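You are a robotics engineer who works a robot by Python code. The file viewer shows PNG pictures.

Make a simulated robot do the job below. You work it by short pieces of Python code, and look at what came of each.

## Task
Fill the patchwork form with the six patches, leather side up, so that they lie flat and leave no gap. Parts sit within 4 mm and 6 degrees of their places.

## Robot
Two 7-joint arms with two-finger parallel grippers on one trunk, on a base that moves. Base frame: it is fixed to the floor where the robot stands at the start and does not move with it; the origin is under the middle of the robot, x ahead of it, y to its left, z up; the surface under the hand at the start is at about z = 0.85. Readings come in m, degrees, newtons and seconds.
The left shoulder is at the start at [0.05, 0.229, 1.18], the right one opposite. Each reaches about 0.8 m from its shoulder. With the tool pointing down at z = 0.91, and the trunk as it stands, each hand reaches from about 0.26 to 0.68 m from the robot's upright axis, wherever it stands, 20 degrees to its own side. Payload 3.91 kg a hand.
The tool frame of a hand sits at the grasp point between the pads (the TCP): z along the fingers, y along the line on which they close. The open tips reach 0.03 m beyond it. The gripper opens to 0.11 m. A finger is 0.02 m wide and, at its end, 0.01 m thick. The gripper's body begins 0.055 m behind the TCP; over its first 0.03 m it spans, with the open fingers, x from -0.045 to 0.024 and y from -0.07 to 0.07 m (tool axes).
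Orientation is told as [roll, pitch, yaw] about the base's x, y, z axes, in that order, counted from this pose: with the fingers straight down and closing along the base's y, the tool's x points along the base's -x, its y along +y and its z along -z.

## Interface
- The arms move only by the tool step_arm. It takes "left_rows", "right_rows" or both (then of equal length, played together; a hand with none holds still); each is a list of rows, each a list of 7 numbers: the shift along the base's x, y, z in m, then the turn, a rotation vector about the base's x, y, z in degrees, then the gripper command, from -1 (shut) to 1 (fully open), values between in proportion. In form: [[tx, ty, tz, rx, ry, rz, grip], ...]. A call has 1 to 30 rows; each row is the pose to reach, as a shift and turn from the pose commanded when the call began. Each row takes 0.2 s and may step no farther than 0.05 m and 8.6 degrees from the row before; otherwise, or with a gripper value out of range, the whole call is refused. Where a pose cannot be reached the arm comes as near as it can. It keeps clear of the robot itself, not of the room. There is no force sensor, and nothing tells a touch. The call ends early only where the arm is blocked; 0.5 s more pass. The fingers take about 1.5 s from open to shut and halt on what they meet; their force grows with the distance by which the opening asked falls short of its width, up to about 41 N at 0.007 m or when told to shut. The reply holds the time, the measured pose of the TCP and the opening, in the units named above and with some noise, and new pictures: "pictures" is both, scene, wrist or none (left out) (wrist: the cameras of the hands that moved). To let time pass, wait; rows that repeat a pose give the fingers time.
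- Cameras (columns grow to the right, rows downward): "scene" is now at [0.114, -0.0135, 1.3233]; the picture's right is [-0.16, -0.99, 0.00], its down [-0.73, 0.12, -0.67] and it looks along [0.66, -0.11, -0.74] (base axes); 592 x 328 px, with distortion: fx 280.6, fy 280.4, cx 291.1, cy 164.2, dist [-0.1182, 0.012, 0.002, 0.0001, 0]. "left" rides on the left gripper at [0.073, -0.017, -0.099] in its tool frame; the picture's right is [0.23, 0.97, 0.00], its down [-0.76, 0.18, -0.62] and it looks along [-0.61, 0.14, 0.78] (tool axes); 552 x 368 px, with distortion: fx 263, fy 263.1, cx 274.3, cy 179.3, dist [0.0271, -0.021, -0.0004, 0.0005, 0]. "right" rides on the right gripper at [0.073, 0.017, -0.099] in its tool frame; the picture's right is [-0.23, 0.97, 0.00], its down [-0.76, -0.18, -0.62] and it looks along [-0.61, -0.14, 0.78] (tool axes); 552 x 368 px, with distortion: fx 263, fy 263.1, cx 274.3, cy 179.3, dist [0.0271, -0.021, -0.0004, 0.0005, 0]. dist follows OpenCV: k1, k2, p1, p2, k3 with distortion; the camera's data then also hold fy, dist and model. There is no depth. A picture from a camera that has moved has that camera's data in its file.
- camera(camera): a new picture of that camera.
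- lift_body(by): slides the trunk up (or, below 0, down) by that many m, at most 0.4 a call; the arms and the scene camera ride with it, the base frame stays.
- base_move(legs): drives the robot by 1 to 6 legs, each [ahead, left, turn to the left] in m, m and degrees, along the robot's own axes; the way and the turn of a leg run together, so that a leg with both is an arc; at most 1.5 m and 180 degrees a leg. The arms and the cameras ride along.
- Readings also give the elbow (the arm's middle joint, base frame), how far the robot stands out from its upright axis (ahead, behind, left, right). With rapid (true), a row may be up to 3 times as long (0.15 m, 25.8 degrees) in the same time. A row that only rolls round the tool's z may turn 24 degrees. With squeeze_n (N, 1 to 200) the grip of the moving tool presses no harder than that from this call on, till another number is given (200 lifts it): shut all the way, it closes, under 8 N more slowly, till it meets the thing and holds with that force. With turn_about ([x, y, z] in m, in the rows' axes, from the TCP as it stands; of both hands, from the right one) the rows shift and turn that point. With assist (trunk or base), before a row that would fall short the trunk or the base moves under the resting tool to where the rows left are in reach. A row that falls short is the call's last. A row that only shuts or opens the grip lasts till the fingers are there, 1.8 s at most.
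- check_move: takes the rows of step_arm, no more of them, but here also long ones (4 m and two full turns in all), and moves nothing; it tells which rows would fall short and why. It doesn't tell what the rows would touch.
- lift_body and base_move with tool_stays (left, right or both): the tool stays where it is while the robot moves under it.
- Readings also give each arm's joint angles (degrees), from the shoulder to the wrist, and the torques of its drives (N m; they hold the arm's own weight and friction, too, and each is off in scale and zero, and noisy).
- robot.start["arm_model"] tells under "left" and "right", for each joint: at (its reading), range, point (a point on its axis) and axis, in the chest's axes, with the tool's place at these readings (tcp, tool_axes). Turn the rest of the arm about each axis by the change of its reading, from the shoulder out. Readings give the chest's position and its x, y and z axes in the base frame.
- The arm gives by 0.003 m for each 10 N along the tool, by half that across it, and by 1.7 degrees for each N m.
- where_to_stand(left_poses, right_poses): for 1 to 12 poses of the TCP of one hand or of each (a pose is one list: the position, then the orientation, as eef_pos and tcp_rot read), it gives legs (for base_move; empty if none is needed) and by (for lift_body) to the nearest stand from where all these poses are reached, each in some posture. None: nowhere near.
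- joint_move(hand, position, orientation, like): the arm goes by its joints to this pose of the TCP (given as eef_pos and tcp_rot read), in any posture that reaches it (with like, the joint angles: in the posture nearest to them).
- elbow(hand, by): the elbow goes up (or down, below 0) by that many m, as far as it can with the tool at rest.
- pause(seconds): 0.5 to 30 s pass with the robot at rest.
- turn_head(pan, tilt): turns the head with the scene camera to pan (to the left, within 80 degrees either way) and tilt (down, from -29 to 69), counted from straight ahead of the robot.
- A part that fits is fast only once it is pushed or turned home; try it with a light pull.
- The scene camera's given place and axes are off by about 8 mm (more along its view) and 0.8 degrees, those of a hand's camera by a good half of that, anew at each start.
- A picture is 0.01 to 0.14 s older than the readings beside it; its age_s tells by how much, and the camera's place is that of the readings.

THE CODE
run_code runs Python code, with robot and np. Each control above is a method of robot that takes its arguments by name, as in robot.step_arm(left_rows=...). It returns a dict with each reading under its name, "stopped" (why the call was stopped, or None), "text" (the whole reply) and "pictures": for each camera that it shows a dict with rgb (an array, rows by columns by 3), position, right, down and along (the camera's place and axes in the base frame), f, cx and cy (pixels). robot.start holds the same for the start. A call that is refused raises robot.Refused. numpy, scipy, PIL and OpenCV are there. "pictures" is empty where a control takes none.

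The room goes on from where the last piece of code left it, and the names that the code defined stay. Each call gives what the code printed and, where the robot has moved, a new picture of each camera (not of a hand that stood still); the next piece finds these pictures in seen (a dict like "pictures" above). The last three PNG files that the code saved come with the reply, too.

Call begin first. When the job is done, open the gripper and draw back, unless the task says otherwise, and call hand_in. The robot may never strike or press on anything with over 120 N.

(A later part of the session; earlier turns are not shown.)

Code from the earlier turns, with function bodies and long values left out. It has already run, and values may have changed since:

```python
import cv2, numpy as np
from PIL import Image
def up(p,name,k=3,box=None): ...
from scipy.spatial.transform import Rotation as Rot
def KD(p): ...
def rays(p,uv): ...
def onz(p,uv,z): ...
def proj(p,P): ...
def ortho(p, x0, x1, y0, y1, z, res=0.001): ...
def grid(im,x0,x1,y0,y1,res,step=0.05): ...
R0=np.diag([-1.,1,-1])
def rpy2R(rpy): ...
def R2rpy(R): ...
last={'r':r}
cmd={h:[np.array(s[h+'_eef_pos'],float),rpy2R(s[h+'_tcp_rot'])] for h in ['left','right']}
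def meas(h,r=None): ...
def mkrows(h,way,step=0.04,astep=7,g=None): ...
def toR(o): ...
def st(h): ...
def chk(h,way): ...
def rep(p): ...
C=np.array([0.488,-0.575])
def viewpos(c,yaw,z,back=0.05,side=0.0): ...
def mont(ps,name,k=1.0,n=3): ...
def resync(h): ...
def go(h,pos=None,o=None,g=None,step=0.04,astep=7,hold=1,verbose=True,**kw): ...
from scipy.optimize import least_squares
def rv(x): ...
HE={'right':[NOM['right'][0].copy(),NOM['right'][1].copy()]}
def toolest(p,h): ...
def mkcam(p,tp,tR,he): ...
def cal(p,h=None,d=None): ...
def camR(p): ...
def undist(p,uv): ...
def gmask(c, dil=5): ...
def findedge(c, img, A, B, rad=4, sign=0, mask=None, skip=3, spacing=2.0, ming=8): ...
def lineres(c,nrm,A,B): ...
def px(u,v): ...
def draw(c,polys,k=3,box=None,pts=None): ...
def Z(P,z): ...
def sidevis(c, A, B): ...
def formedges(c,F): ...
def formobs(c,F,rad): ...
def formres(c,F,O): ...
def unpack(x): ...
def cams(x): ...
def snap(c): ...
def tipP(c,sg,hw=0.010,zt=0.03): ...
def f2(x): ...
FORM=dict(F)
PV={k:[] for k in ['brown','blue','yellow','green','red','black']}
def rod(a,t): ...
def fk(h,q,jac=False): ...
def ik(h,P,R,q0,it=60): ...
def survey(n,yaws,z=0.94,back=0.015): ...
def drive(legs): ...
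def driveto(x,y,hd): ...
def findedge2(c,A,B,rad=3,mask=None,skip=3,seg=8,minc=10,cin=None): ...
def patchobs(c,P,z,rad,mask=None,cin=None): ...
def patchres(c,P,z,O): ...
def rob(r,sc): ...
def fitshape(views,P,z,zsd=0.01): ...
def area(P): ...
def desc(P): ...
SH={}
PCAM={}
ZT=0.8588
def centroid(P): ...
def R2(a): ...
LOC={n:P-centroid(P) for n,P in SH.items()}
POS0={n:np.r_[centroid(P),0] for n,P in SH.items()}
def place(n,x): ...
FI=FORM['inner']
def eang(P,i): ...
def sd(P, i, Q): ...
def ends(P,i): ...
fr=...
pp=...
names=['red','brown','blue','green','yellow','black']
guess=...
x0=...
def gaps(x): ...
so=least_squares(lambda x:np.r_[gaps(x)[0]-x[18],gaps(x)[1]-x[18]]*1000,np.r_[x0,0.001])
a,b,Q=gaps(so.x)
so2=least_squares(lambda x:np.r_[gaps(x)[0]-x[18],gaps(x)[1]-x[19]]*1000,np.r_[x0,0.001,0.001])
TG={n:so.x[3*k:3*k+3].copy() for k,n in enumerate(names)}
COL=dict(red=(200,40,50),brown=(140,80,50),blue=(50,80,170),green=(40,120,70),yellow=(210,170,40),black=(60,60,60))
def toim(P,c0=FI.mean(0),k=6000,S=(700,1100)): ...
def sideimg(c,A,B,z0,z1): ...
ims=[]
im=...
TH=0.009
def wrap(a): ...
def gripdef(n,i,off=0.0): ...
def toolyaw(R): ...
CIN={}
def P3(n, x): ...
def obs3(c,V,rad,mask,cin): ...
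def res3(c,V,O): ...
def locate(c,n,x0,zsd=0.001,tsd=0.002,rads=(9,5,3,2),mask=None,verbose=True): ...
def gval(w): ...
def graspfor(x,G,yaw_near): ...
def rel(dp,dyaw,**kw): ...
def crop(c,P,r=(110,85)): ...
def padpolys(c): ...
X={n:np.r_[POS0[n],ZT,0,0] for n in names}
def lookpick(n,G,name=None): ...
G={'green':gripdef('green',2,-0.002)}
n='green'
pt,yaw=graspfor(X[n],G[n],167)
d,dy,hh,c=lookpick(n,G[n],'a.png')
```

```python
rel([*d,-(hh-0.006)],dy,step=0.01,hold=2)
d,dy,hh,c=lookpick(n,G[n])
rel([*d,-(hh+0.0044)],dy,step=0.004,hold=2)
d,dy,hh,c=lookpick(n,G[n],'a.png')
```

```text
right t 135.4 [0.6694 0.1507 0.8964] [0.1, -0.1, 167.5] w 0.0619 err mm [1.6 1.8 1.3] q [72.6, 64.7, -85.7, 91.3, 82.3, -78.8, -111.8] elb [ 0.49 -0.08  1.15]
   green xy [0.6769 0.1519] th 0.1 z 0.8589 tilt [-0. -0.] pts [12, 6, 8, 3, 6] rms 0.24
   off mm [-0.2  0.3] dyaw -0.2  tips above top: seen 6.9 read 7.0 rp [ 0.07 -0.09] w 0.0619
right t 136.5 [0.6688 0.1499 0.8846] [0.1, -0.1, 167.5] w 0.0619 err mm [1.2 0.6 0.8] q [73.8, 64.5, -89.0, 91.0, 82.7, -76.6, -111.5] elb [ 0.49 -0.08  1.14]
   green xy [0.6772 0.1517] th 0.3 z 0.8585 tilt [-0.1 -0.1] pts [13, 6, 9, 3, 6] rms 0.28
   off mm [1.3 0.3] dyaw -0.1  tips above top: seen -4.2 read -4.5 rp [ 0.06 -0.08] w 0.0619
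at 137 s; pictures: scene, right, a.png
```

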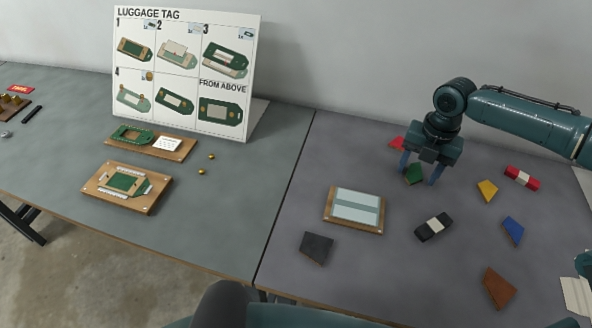

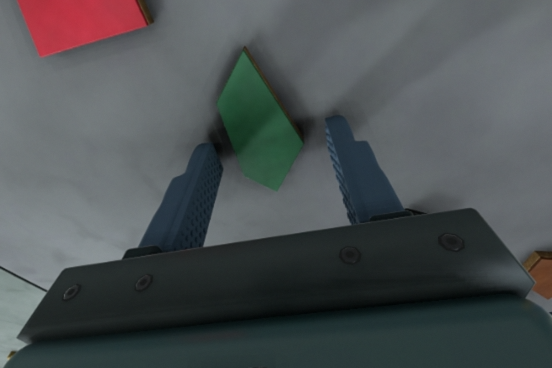

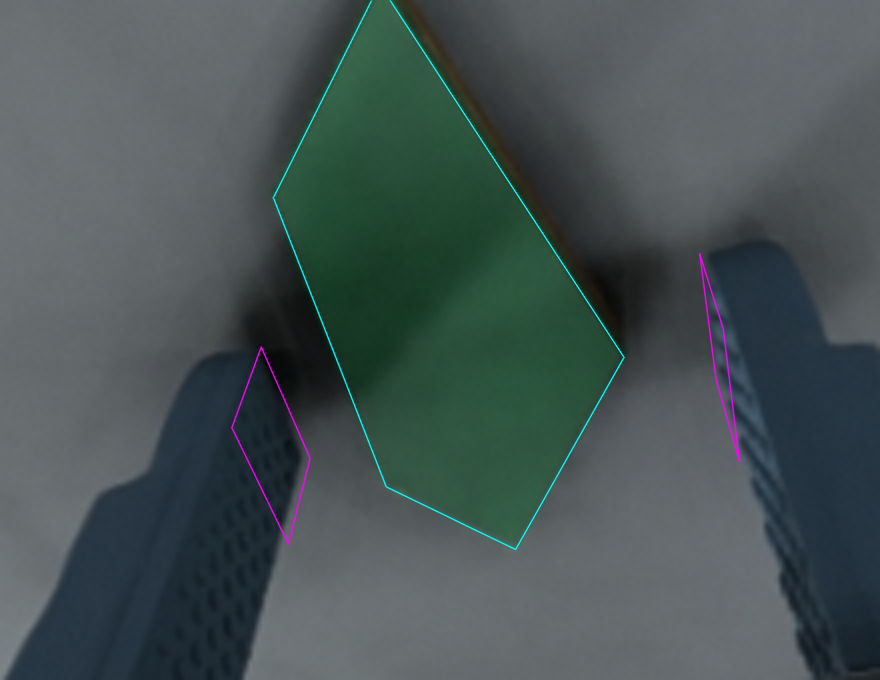

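```python
def tocamtool(p):  # camera in a frame fixed to the tool, with z up: tips at z=0
    return mkcam(p,np.array([0,0,0.03]),R0.copy(),HE['right'])
def x2hand(x,c):
    yaw=np.radians(toolyaw(c['tR'])); tip=c['tp']+c['tR'][:,2]*0.03
    return np.r_[R2(-yaw)@(x[:2]-tip[:2]),x[2]-yaw,x[3]-tip[2],0,0]
H={}
def lookhand(n,name=None,p=None,rads=(6,3,2)):
    p=p or snap('right'); c=tocamtool(p); x=locate(c,n,H[n],zsd=0.002,tsd=0.05,rads=rads,verbose=False)
    print('   in hand: xy mm',np.round(x[:2]*1000,1),'th %.1f top over tips %.1f tilt'%(np.degrees(x[2]),x[3]*1000),np.round(np.degrees(x[4:]),1),'w',p['w'])
    if name: Image.fromarray(draw(c,[(P3(n,x),(0,255,255))]+padpolys(c),4,crop(c,P3(n,x),(120,100)))).save(name)
    return x
H[n]=x2hand(X[n],c); print(H[n])
go('right',g=-1,hold=5,squeeze_n=7)
H[n]=lookhand(n,'a.png')
rel([0,0,0.02],0,step=0.005,hold=2)
H[n]=lookhand(n,'b.png')
```

```text
[-0.00855906 -0.00354001 -2.91823872  0.0041709   0.          0.        ]
right t 139.5 [0.6688 0.1499 0.8845] [0.1, -0.1, 167.5] w 0.0387 err mm [1.2 0.6 0.7] q [73.8, 64.5, -89.0, 91.0, 82.7, -76.6, -111.5] elb [ 0.49 -0.08  1.14]
   in hand: xy mm [-8.6 -2.8] th -166.8 top over tips 4.2 tilt [1.7 0.4] w 0.0387
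right t 141.0 [0.6685 0.15   0.9046] [0.1, -0.1, 167.5] w 0.0387 err mm [0.9 0.7 0.8] q [75.5, 65.3, -87.8, 92.3, 83.5, -79.3, -111.4] elb [ 0.49 -0.08  1.16]
   in hand: xy mm [-8.5 -2.8] th -167.0 top over tips 4.4 tilt [0.3 1.3] w 0.0387
at 141 s; pictures: scene, right, a.png, b.png
```

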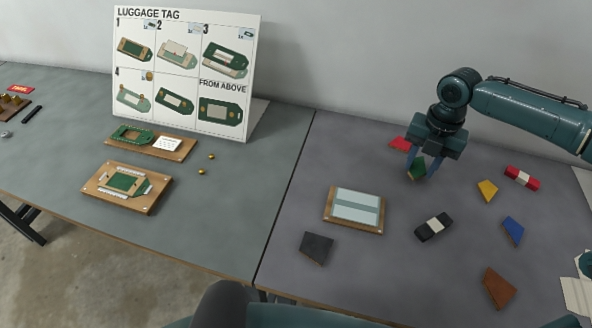

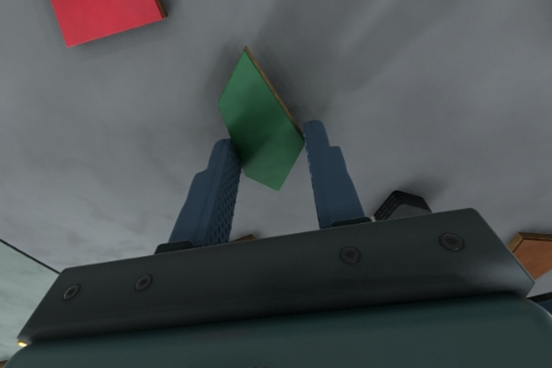

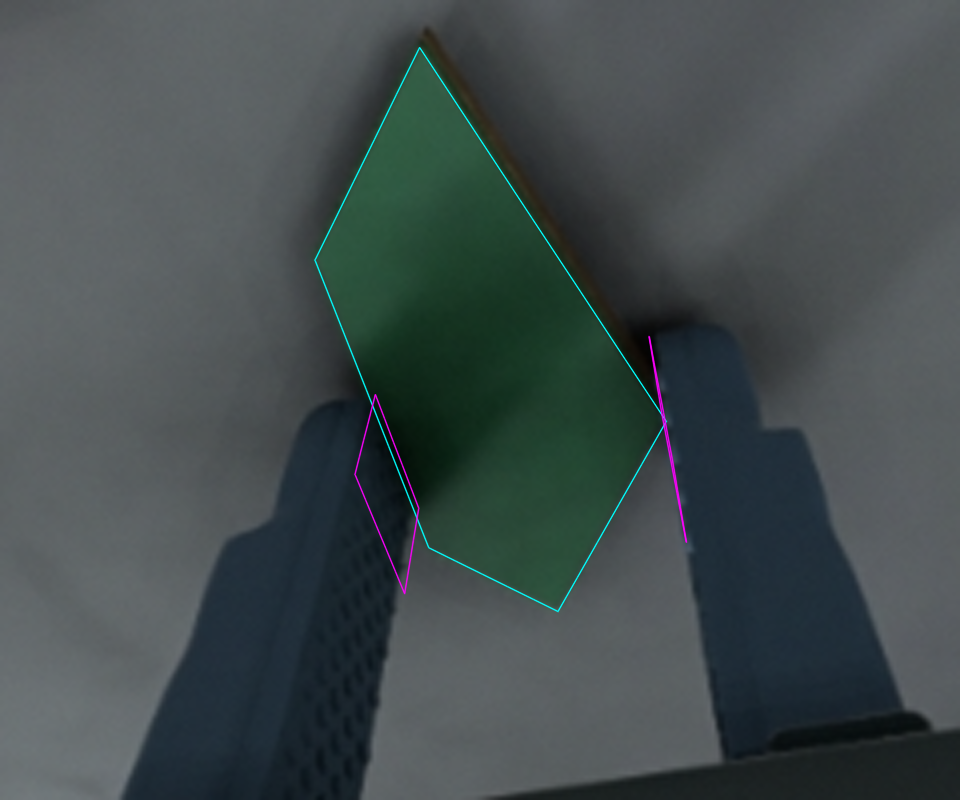

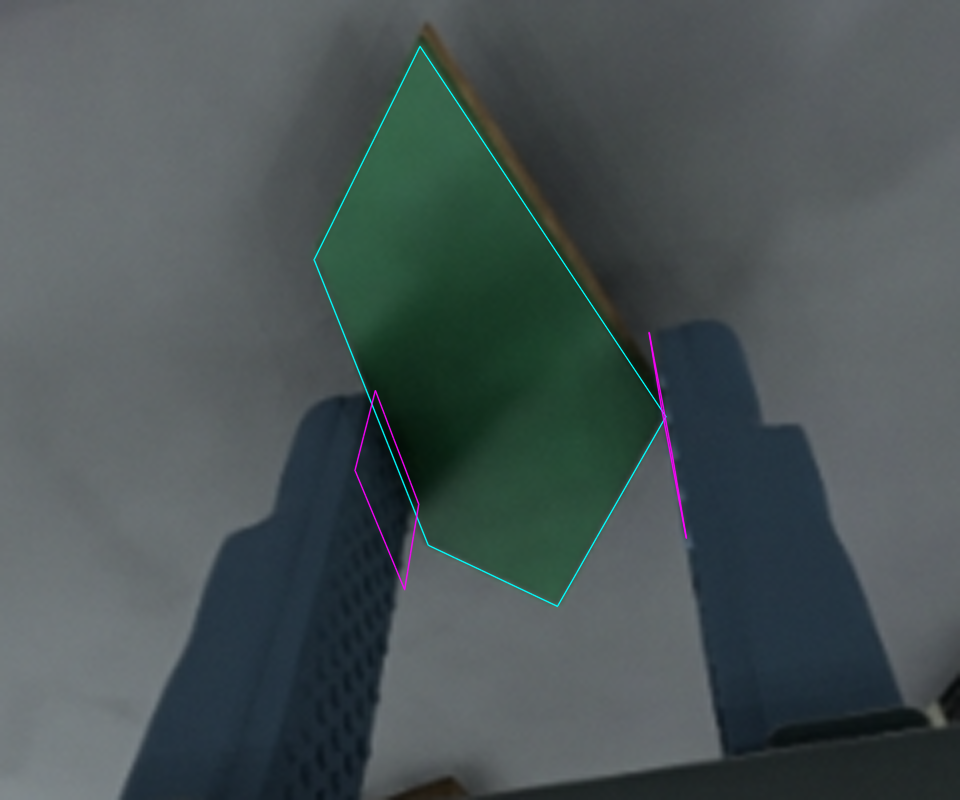

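```python
rel([0,0,0.09],0,step=0.02)
go('right',[0.56,0.18,1.0],76,step=0.03,astep=6)
r=drive([[0,0,-28.7]])
r=driveto(0.08,-0.04,0)
print(lookhand(n))
```

```text
right t 142.4 [0.6679 0.1508 0.9953] [0.1, -0.1, 167.5] w 0.0387 err mm [0.3 1.5 1.5] q [83.2, 66.9, -82.0, 95.0, 87.6, -92.1, -110.9] elb [ 0.49 -0.09  1.18]
right t 146.3 [0.5605 0.1796 1.0014] [0.0, 0.1, 76.2] w 0.0387 err mm [ 0.5 -0.4  1.4] q [84.4, 71.1, -83.3, 119.4, 89.1, -92.1, 0.7] elb [ 0.47 -0.11  1.18]
base [0.08, 0.2676, 0.1] chest [0.0772, 0.2657, 1.1884]
right t 148.0 [ 0.4615 -0.04    0.9999] [0.1, -0.1, 47.7] w 0.0387 err mm [0. 0. 0.] q [84.3, 71.2, -83.2, 119.5, 89.1, -92.0, 0.6] elb [ 0.25 -0.25  1.18]
base [0.0773, -0.0445, -0.2] chest [0.0773, -0.0435, 1.1888]
right t 151.1 [ 0.4598 -0.3509  1.    ] [0.1, -0.1, 47.5] w 0.0387 err mm [0. 0. 0.] q [84.3, 71.1, -83.3, 119.4, 89.2, -92.1, 0.6] elb [ 0.24 -0.56  1.18]
   in hand: xy mm [-11.2  -1.4] th -167.7 top over tips 7.3 tilt [-5.   1.6] w 0.0387
[-1.12182742e-02 -1.44987747e-03 -2.92728031e+00  7.32117812e-03
 -8.73512913e-02  2.82636079e-02]
at 151 s; pictures: scene, right, left
```

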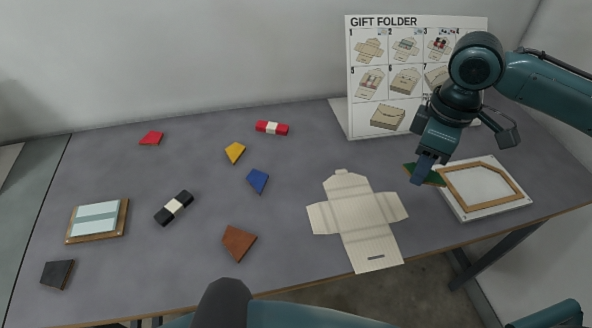

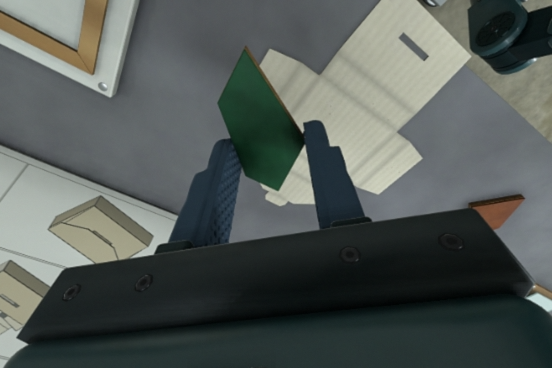

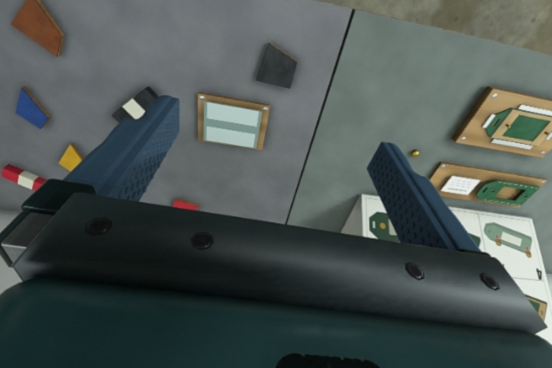

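```python
H[n]=np.r_[-0.00855,-0.0028,np.radians(-166.9),0.0043,0,0]
PLACED={}
def prism(c,V,m,th=TH):
    uv=proj(c,np.vstack([V,V-[0,0,th]]))
    if (uv>-5000).all(): cv2.fillConvexPoly(m,cv2.convexHull(np.round(uv).astype(np.int32)),1)
def hand2world(h,c):
    Rw=c['tR']@R0; tip=c['tp']+c['tR'][:,2]*0.03; P=Rw@np.r_[h[:2],h[3]]+tip
    rp=np.radians(R2rpy(c['tR'])); tl=R2(rp[2])@(rp[:2]+h[4:])
    return np.r_[P[:2],h[2]+rp[2],P[2],tl]
def occl(c,held=None,skip=None,dil=4):
    m=np.zeros(c['rgb'].shape[:2],np.uint8)
    if held: prism(c,P3(held,hand2world(H[held],c)),m)
    for k,x in PLACED.items():
        if k!=skip: prism(c,P3(k,x),m)
    return (cv2.dilate(m,np.ones((2*dil+1,2*dil+1),np.uint8))>0)|gmask(c,dil)
DF=np.zeros(6)
def formcam(p,held=None,rads=(10,6,3,2),verbose=True):
    global DF
    d=DF.copy(); d[3:5]=0; d0=d.copy(); img=p['rgb'][...,2].astype(float)
    for rad in rads:
        c=cal(p,d=d); m=occl(c,held,dil=3 if rad<4 else 5); O=[]
        for name,i,A,B,sg,out in formedges(c,FORM):
            uv=findedge(c,img,A,B,rad,sg,m,skip=4+rad//2,spacing=4,ming=12)
            if name=='plate' and out and rad<5: uv=uv[:0]
            O.append(undist(c,uv) if len(uv) else np.zeros((0,3)))
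        f=lambda d:np.r_[rob(formres(cal(p,d=d),FORM,O),1.5 if rad>3 else 0.4)/0.6,(d[:3]-d0[:3])/[0.01,0.01,0.002],d[3:]/[0.002,0.002,0.02]]
        d=least_squares(f,d,x_scale=0.001,max_nfev=12).x
    c=cal(p,d=d); rr=formres(c,FORM,O); DF=d
    if verbose: print('   form fit: d mm',np.round(d[:3]*1000,1),'deg',np.round(np.degrees(d[3:]),2),'pts',[len(o) for o in O],'med %.2f rms %.2f'%(np.median(abs(rr)),rr.std()))
    return c
def formpolys(): return [(Z(FORM['inner'],FORM['zf']),(255,0,0)),(Z(FORM['outer'],FORM['zf']),(255,0,0))]
def tgx(n): return np.r_[TG[n],FORM['zp']+TH,0,0]
def toolfor(n,t):  # tip xy and yaw that put the held patch at t
    yaw=t[2]-H[n][2]; return t[:2]-R2(yaw)@H[n][:2],wrap(np.degrees(yaw))
def lookplace(n,name=None,rads=(6,3,2)):
    p=snap('right'); c=formcam(p,n,rads); x=hand2world(H[n],c); pt,yw=toolfor(n,TG[n]); tip=c['tp']+c['tR'][:,2]*0.03
    d=pt-tip[:2]; dy=wrap(yw-toolyaw(c['tR'])); hb=x[3]-TH-FORM['zp']
    ev=np.linalg.norm(P3(n,x)[:,:2]-place(n,TG[n]),axis=1)
    print('   off mm',np.round(d*1000,2),'dyaw %.2f corner err max %.2f | bottom over floor %.1f tips over floor %.1f'%(dy,ev.max()*1000,hb*1000,(tip[2]-FORM['zp'])*1000),'rp',np.round(R2rpy(c['tR'])[:2],2))
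    if name:
        pol=formpolys()+[(P3(n,x),(0,255,255)),(P3(n,tgx(n)),(255,255,0))]+[(P3(k,v),(255,255,255)) for k,v in PLACED.items()]
        Image.fromarray(draw(c,pol,3,(20,0,532,270))).save(name)
    return d,dy,hb,c
pt,yw=toolfor(n,TG[n]); print(pt,yw)
zc=FORM['zp']+TH-H[n][3]+0.03
print(chk('right',[([*pt,0.98],yw),([*pt,zc],yw)]))
go('right',[*pt,0.98],yw,step=0.03); go('right',[*pt,zc+0.035],yw,step=0.015,hold=2)
d,dy,hb,c=lookplace(n,'a.png',(12,8,4,2))
```

```text
[ 0.50875527 -0.61061457] 46.985595205981696
every row is in reach
right t 153.5 [ 0.5077 -0.6071  0.9801] [0.1, 0.3, 47.0] w 0.0387 err mm [-1.1  3.5  0.1] q [78.8, 77.5, -79.4, 74.8, 87.6, -89.3, -50.0] elb [ 0.21 -0.57  1.18]
right t 154.7 [ 0.5089 -0.608   0.9297] [0.0, 0.3, 47.0] w 0.0387 err mm [ 0.1  2.6 -1.1] q [72.9, 76.1, -81.9, 72.9, 88.4, -80.9, -50.5] elb [ 0.22 -0.57  1.17]
   form fit: d mm [ 0.   0.1 -0.5] deg [-0.04 -0.05  0.02] pts [46, 3, 0, 2, 31, 46, 7, 15, 5, 39, 44, 43, 19, 43] med 0.21 rms 0.37
   off mm [-0.39 -2.4 ] dyaw -0.05 corner err max 2.48 | bottom over floor 33.4 tips over floor 38.1 rp [-0.05  0.32]
at 155 s; pictures: scene, right, a.png
```

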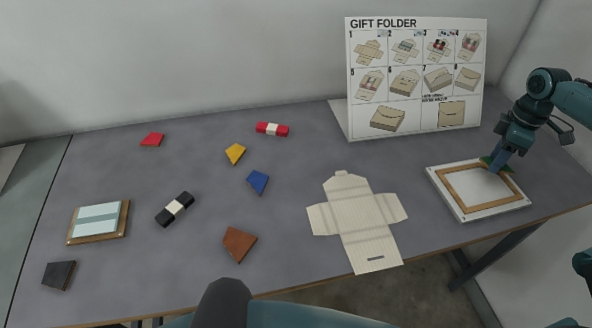

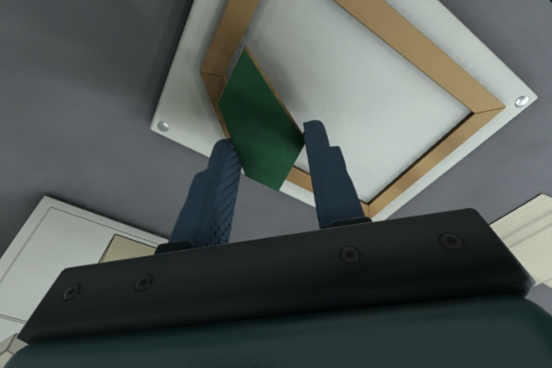

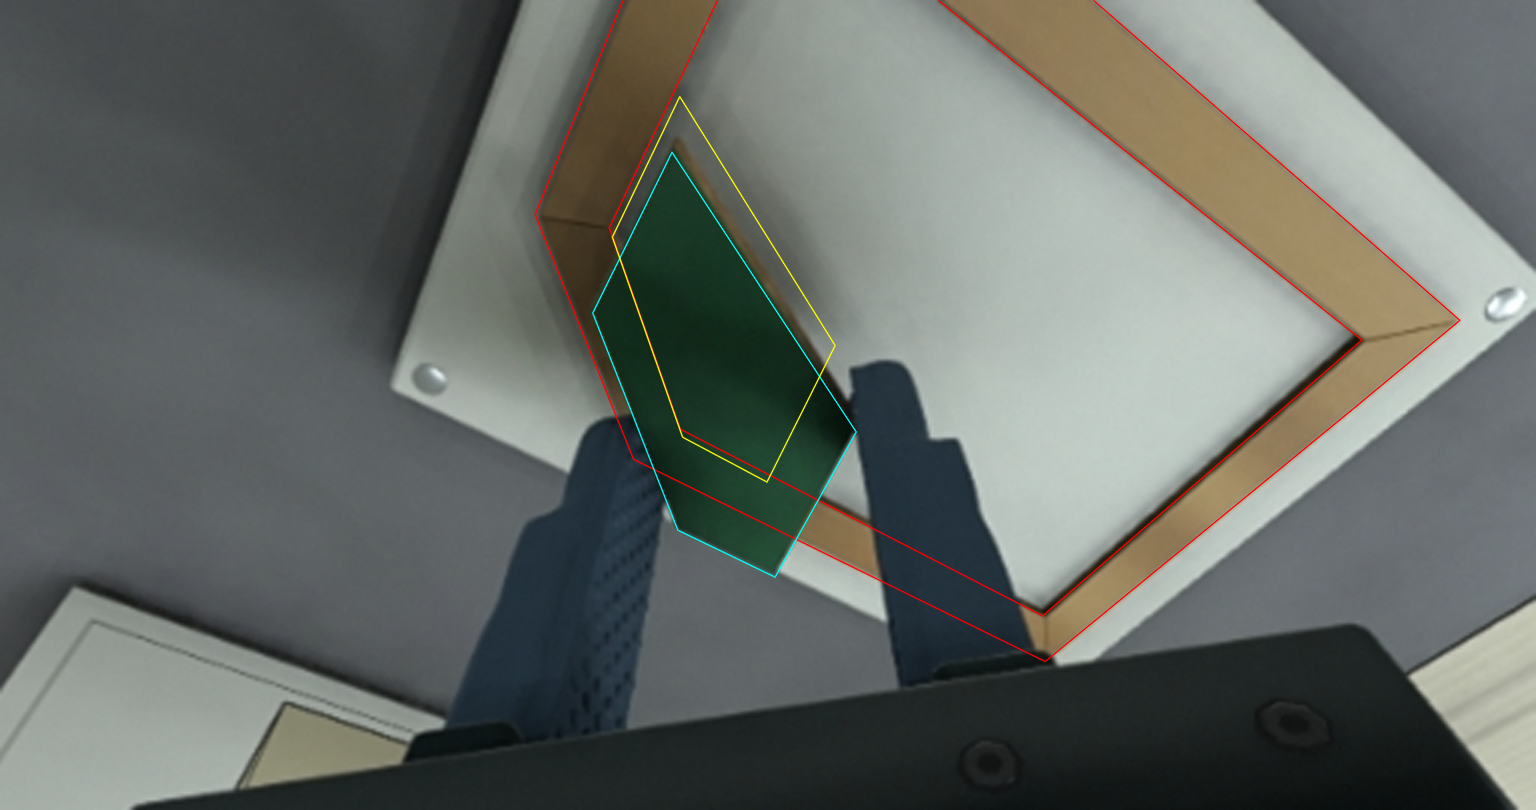

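```python
TG={k:so2.x[3*i:3*i+3].copy() for i,k in enumerate(names)}
for k in names: TG[k][2]=(TG[k][2]+np.pi)%(2*np.pi)-np.pi
def level(c,gain=1.0):
    rp=R2rpy(c['tR']); dR=rpy2R([0,0,rp[2]])@c['tR'].T
    return rv(Rot.from_matrix(dR).as_rotvec()*gain)@cmd['right'][1]
go('right',None,level(c,0.8),verbose=False)
d,dy,hb,c=lookplace(n)
rel([*d,-(hb-0.007)],dy,step=0.008,hold=2)
d,dy,hb,c=lookplace(n)
rel([*d,-(hb-0.005)],dy,step=0.008,hold=2)
d,dy,hb,c=lookplace(n,'a.png')
```

```text
form fit: d mm [-0.2 -0.8 -0.1] deg [-0.02 -0.03  0.11] pts [45, 3, 0, 2, 31, 45, 6, 8, 5, 40, 43, 42, 19, 45] med 0.19 rms 0.36
   off mm [-1.29 -2.53] dyaw -0.11 corner err max 2.86 | bottom over floor 34.4 tips over floor 39.1 rp [-0.25 -0.44]
right t 156.5 [ 0.5074 -0.6109  0.9031] [-0.1, -0.4, 46.9] w 0.0387 err mm [-0.1  2.2 -0.3] q [69.6, 75.7, -82.4, 71.4, 89.4, -76.5, -51.6] elb [ 0.22 -0.57  1.16]
   form fit: d mm [ 0.4  0.2 -0.6] deg [-0.17 -0.05  0.08] pts [55, 0, 0, 5, 31, 56, 9, 11, 17, 29, 40, 51, 28, 26] med 0.18 rms 0.40
   off mm [ 1.37 -0.43] dyaw -0.11 corner err max 1.52 | bottom over floor 7.7 tips over floor 12.5 rp [-0.3  -0.36]
right t 157.2 [ 0.508  -0.6113  0.9001] [-0.1, -0.4, 46.9] w 0.0387 err mm [-0.8  2.3 -0.6] q [69.2, 75.3, -82.5, 70.9, 89.4, -76.1, -51.8] elb [ 0.22 -0.57  1.16]
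   form fit: d mm [ 0.3 -0.3 -0.1] deg [-0.19 -0.05  0.1 ] pts [56, 0, 0, 6, 30, 57, 13, 10, 17, 28, 37, 52, 27, 23] med 0.18 rms 0.41
   off mm [ 0.6  -0.03] dyaw -0.09 corner err max 0.67 | bottom over floor 4.0 tips over floor 8.8 rp [-0.3  -0.29]
at 157 s; pictures: scene, right, a.png
```

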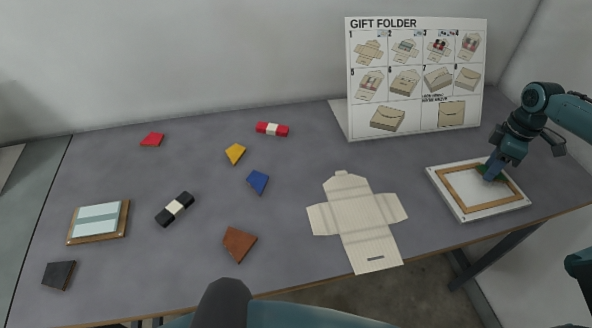

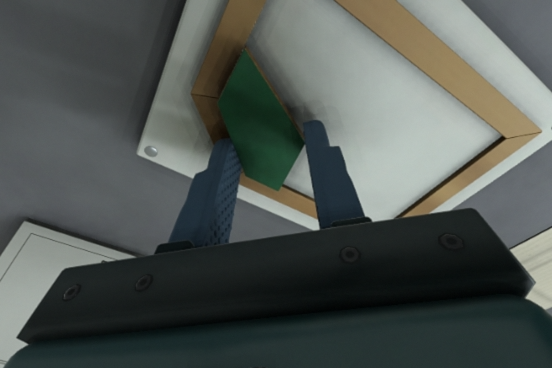

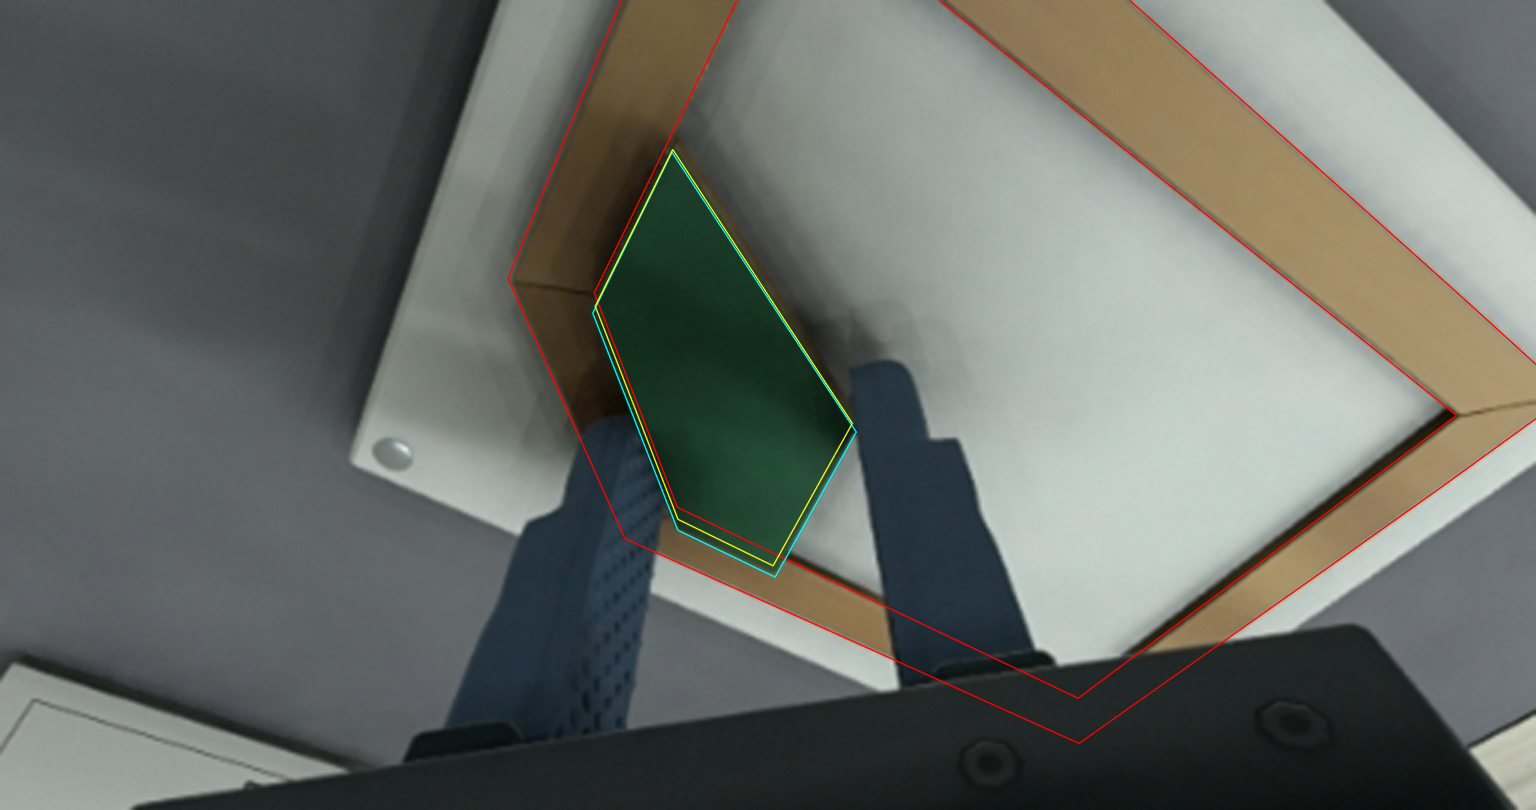

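```python
rel([*(d*0.4),-(hb-0.0006)],0,step=0.002,hold=2)
d,dy,hb,c=lookplace(n,'a.png')
```

```text
right t 158.1 [ 0.5096 -0.6116  0.8974] [0.2, -0.3, 46.8] w 0.0387 err mm [0.5 2.  0.2] q [68.9, 74.6, -82.5, 69.8, 89.7, -76.0, -52.1] elb [ 0.22 -0.56  1.16]
   form fit: d mm [ 0.   0.7 -0.1] deg [-0.19 -0.05  0.03] pts [56, 1, 0, 6, 29, 58, 6, 11, 17, 27, 34, 54, 26, 22] med 0.15 rms 0.39
   off mm [-0.48 -0.41] dyaw 0.08 corner err max 0.64 | bottom over floor 0.7 tips over floor 5.5 rp [ 0.05 -0.22]
at 158 s; pictures: scene, right, a.png
```

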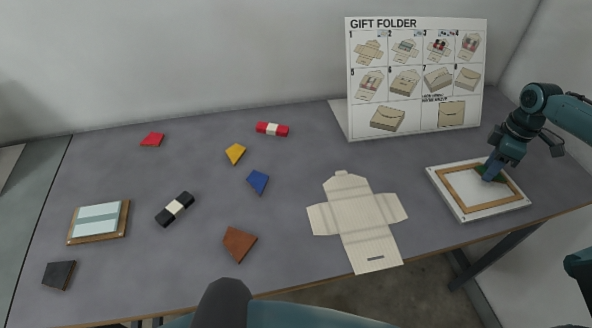

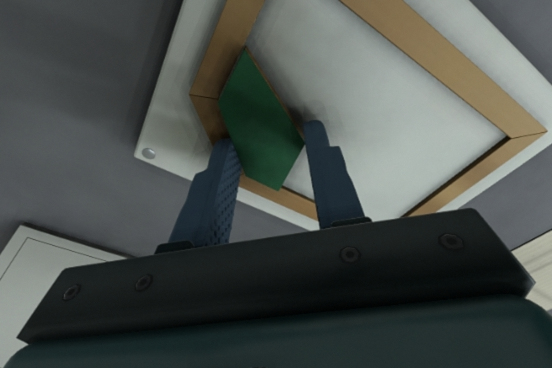

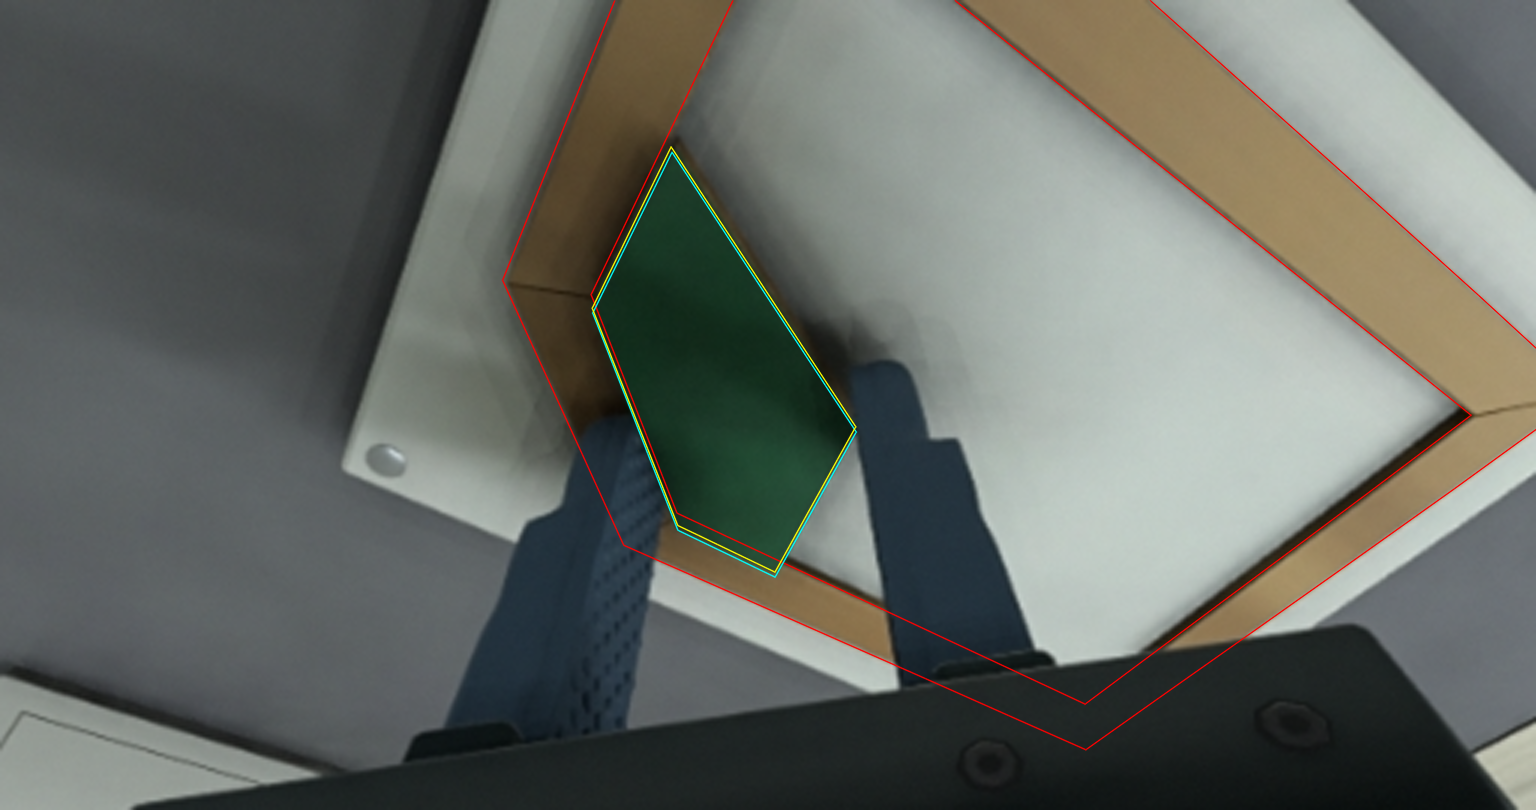

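```python
def release(n,extra=0.008):
    w=last['r']['right_grip_width']; go('right',g=gval(w+extra),hold=4)
    PLACED[n]=tgx(n)
def inspect(name=None,which=None,rads=(4,3,2)):
    p=snap('right'); c=formcam(p,None,(6,3,2))
    for k in (which or list(PLACED)):
        x0=PLACED[k].copy(); x0[3]=FORM['zp']+TH; x0[4:]=0
        x=locate(c,k,x0,zsd=0.0005,tsd=0.003,rads=rads); PLACED[k]=x
        print('      vs target mm',np.round((x[:2]-TG[k][:2])*1000,1),'deg %.1f'%wrap(np.degrees(x[2]-TG[k][2])),'top over floor %.1f'%((x[3]-FORM['zp'])*1000))
    if name: Image.fromarray(draw(c,formpolys()[:1]+[(P3(k,v),(0,255,255)) for k,v in PLACED.items()],4,crop(c,Z(FORM['inner'],0.865),(190,125)))).save(name)
    return c
release(n)
rel([0,0,0.03],0,step=0.006)
go('right',viewpos(C,20,0.95,0.035,0.0),20,g=1,hold=3)
c=inspect('a.png'); up(c,'b.png',4,crop(c,Z(FORM['inner'],0.865),(190,125)))
```

```text
right t 159.5 [ 0.5101 -0.6119  0.8964] [-0.1, 0.0, 46.8] w 0.0464 err mm [ 1.   1.7 -0.8] q [69.0, 74.5, -82.6, 69.8, 89.1, -76.1, -51.8] elb [ 0.22 -0.57  1.16]
right t 161.0 [ 0.5104 -0.612   0.9279] [-0.2, 0.0, 46.8] w 0.0464 err mm [1.3 1.6 0.7] q [71.8, 75.9, -80.6, 71.8, 88.3, -80.7, -51.2] elb [ 0.22 -0.57  1.17]
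right t 162.5 [ 0.4552 -0.5862  0.9524] [-0.1, 0.0, 20.0] w 0.1099 err mm [0.1 0.8 2.4] q [70.6, 87.5, -79.0, 90.7, 89.0, -81.5, -17.0] elb [ 0.16 -0.58  1.18]
   form fit: d mm [ 0.3 -0.1  0.2] deg [-0.    0.   -0.03] pts [52, 9, 0, 23, 13, 65, 24, 12, 33, 19, 0, 28, 47, 22] med 0.09 rms 0.18
   green xy [ 0.5054 -0.6191] th -119.7 z 0.8704 tilt [-0. -0.] pts [8, 3, 6, 2, 3] rms 0.32
      vs target mm [ 0.2 -0. ] deg 0.2 top over floor 9.3
at 163 s; pictures: scene, right, a.png, b.png
```

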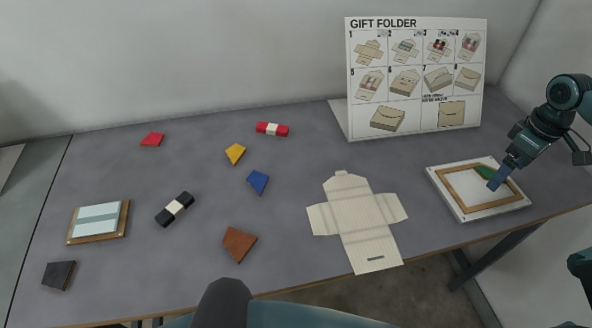

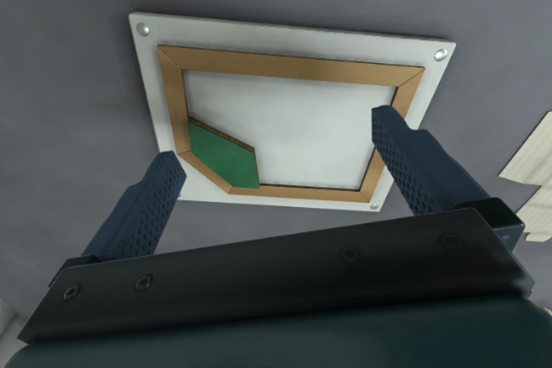

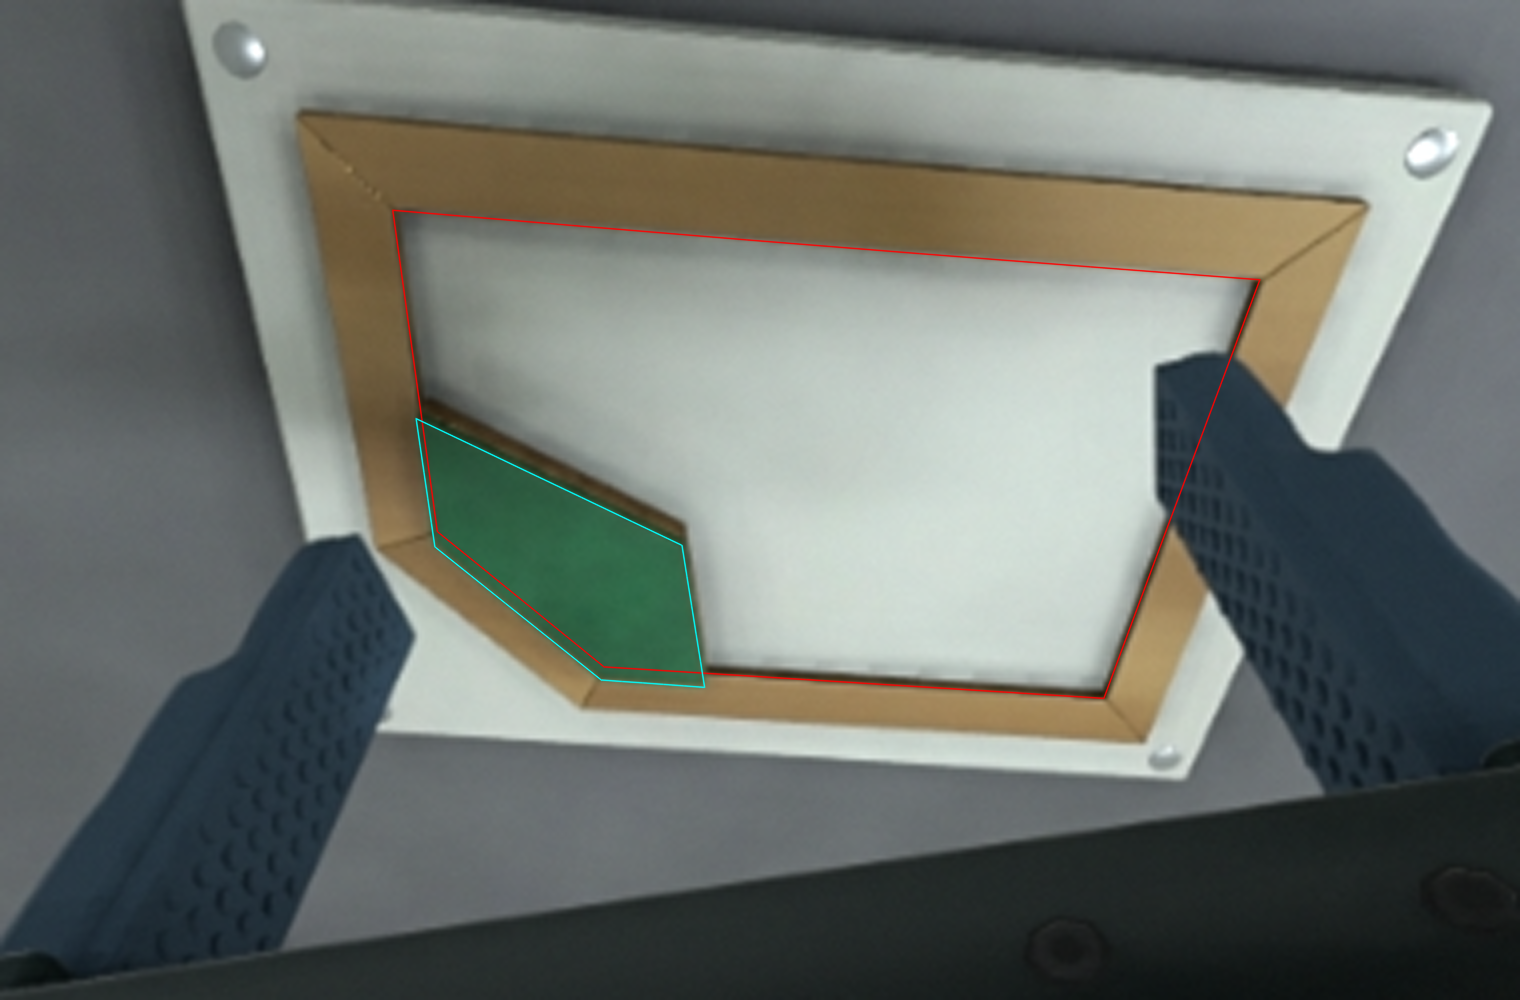

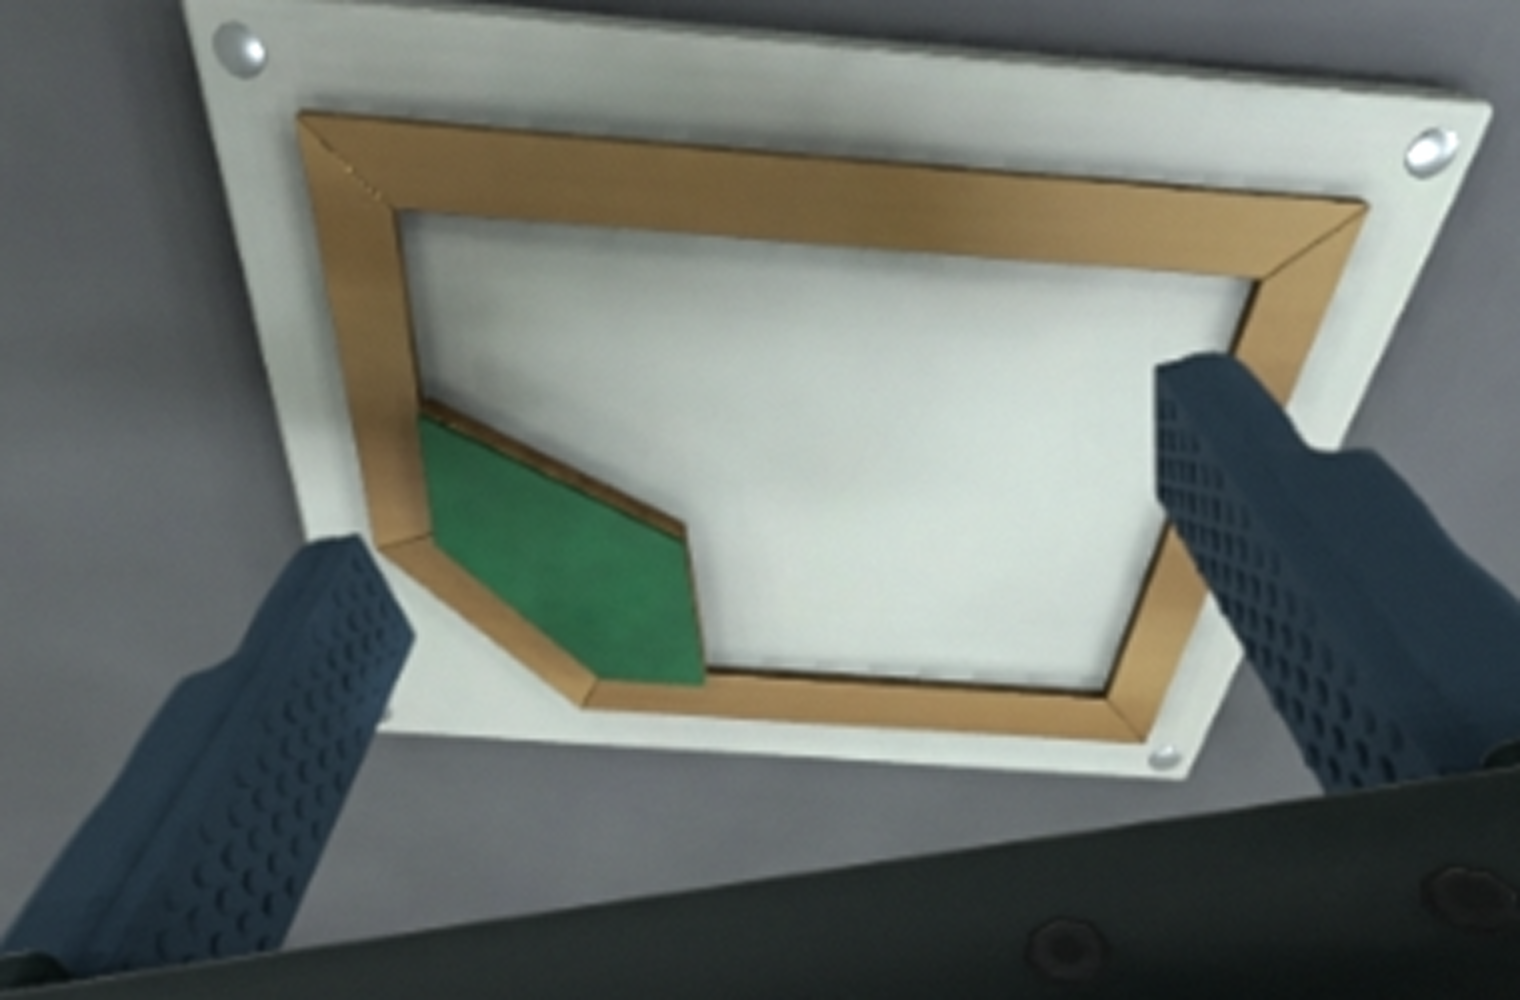

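```python
def approach(n,yaw_near,via,depth=0.0044):
    pt,yaw=graspfor(X[n],G[n],yaw_near); print('grasp',pt,yaw)
    t=chk('right',[(p_,y_) for p_,y_ in via]+[([*pt,0.97],yaw),([*pt,0.884],yaw)]); print(t)
    assert 'every row' in t
    for p_,y_ in via: go('right',p_,y_,verbose=False)
    go('right',[*pt,0.97],yaw,g=gval(G[n]['w']+0.022),verbose=False)
    go('right',[*pt,0.925],yaw,hold=3,step=0.02)
    d,dy,hh,c=lookpick(n,G[n])
    assert np.linalg.norm(d)<0.008 and abs(dy)<3
    rel([*d,-(hh-0.006)],dy,step=0.01,hold=2)
    d,dy,hh,c=lookpick(n,G[n])
    assert np.linalg.norm(d)<0.004 and abs(dy)<2 and 0.003<hh<0.01
    rel([*d,-(hh+depth)],dy,step=0.004,hold=2)
    return lookpick(n,G[n],'a.png')
n='blue'; G[n]=gripdef(n,2,0.0082)
go('right',[0.46,-0.56,0.99],30)
d,dy,hh,c=approach(n,153,[([0.52,-0.25,0.99],90)])
```

```text
right t 163.5 [ 0.4585 -0.5564  0.991 ] [-0.3, -0.1, 29.6] w 0.1099 err mm [-1.5  3.6  1. ] q [73.6, 87.4, -75.1, 96.2, 88.9, -88.4, -21.0] elb [ 0.16 -0.58  1.19]
grasp [ 0.59045869 -0.06639065] 152.546984929526
every row is in reach
right t 169.6 [ 0.5883 -0.0676  0.9263] [0.1, 0.1, 152.7] w 0.0671 err mm [-2.2 -1.2  1.3] q [79.3, 12.6, -87.6, 74.1, 79.8, -87.3, -91.1] elb [ 0.43 -0.32  1.13]
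   blue xy [ 0.5859 -0.0676] th 0.0 z 0.8580 tilt [-0. -0.] pts [5, 8, 8, 7] rms 0.12
   off mm [2.5 1.3] dyaw -0.0  tips above top: seen 38.0 read 37.2 rp [0.06 0.15] w 0.0671
right t 170.9 [ 0.5922 -0.0648  0.8946] [0.1, 0.1, 152.7] w 0.0671 err mm [-0.8  0.3  1.2] q [76.4, 11.0, -88.7, 70.6, 77.7, -84.4, -92.6] elb [ 0.43 -0.31  1.12]
   blue xy [ 0.5864 -0.0686] th -0.1 z 0.8583 tilt [-0.  -0.1] pts [5, 9, 9, 8] rms 0.21
   off mm [-1.1 -2.2] dyaw -0.2  tips above top: seen 6.3 read 5.8 rp [0.09 0.07] w 0.0671
right t 172.0 [ 0.5903 -0.0677  0.8825] [0.1, 0.1, 152.7] w 0.0671 err mm [-1.6 -0.4 -0.4] q [75.2, 11.2, -89.2, 70.4, 76.9, -83.3, -92.8] elb [ 0.42 -0.31  1.11]
   blue xy [ 0.5868 -0.0691] th 0.2 z 0.8585 tilt [-0.1 -0.1] pts [5, 10, 9, 9] rms 0.22
   off mm [ 0.4 -0.2] dyaw 0.1  tips above top: seen -6.1 read -6.4 rp [0.08 0.11] w 0.0671
at 172 s; pictures: scene, right, a.png
```

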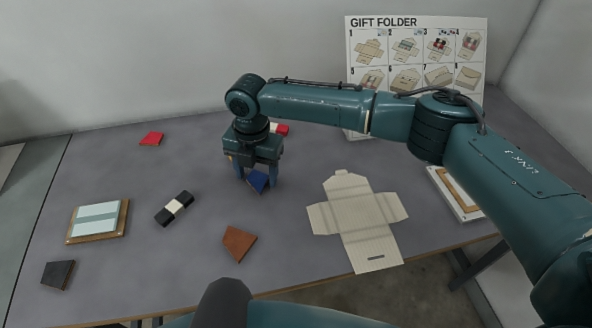

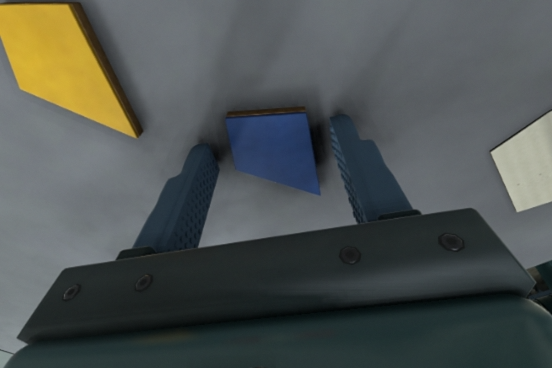

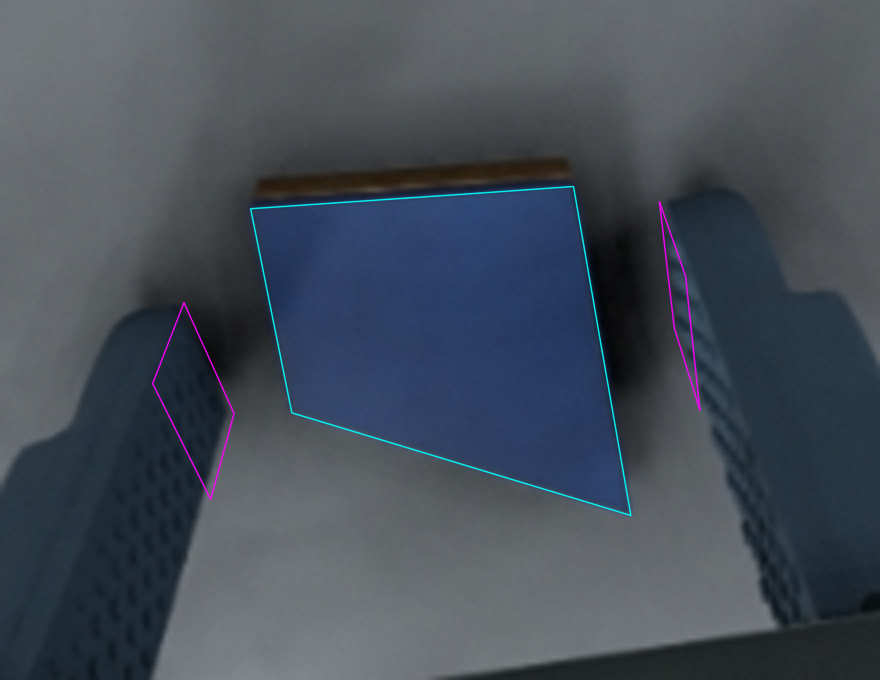

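```python
def trim(n,d,dy,hh,c,depth=0.0044,tol=0.0005):
    for it in range(5):
        if abs(hh+depth)<tol and np.linalg.norm(d)<0.0009: break
        rel([*(d*0.7),-(hh+depth)*0.7],0,hold=3,verbose=False); d,dy,hh,c=lookpick(n,G[n])
    return d,dy,hh,c
def lookhand(n,name=None,p=None,rads=(4,3,2),zsd=0.0006,tsd=0.008):
    p=p or snap('right'); c=tocamtool(p); x0=H[n].copy(); x=locate(c,n,x0,zsd=zsd,tsd=tsd,rads=rads,verbose=False)
    print('   in hand: xy mm',np.round(x[:2]*1000,1),'th %.1f top over tips %.1f tilt'%(np.degrees(x[2]),x[3]*1000),np.round(np.degrees(x[4:]),1),'w',p['w'])
    if name: Image.fromarray(draw(c,[(P3(n,x),(0,255,255))]+padpolys(c),4,crop(c,P3(n,x),(120,100)))).save(name)
    return x
def grab(n,c,hh):
    H[n]=x2hand(X[n],c); H[n][3]=-hh; print('   before close',np.round(H[n][:2]*1000,1),round(np.degrees(H[n][2]),1),round(H[n][3]*1000,1))
    go('right',g=-1,hold=5,squeeze_n=7)
    H[n]=lookhand(n,rads=(6,3,2)); H[n][4:]=0
    rel([0,0,0.025],0,step=0.005,hold=2)
    H[n]=lookhand(n,'a.png'); H[n][4:]=0
d,dy,hh,c=trim(n,d,dy,hh,c)
grab(n,c,hh)
```

```text
blue xy [ 0.5867 -0.0689] th -0.0 z 0.8585 tilt [-0.1 -0.1] pts [5, 10, 9, 9] rms 0.22
   off mm [-0.8  0.1] dyaw -0.1  tips above top: seen -4.6 read -4.9 rp [0.05 0.13] w 0.0671
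   before close [4.  3.4] -152.6 4.8
right t 175.9 [ 0.5912 -0.0672  0.8839] [0.1, 0.1, 152.7] w 0.0453 err mm [-1.   0.3 -0.3] q [75.4, 11.1, -89.1, 70.2, 77.0, -83.4, -93.0] elb [ 0.42 -0.31  1.11]
   in hand: xy mm [3.8 2.7] th -152.6 top over tips 4.4 tilt [0.2 0.2] w 0.0453
right t 177.6 [ 0.5929 -0.0652  0.9096] [0.1, 0.1, 152.7] w 0.0453 err mm [0.7 2.3 0.4] q [77.4, 11.5, -87.6, 71.7, 78.2, -86.1, -92.3] elb [ 0.43 -0.31  1.12]
   in hand: xy mm [4.  2.5] th -152.5 top over tips 4.2 tilt [0.1 0.2] w 0.0453
at 178 s; pictures: scene, right, a.png
```

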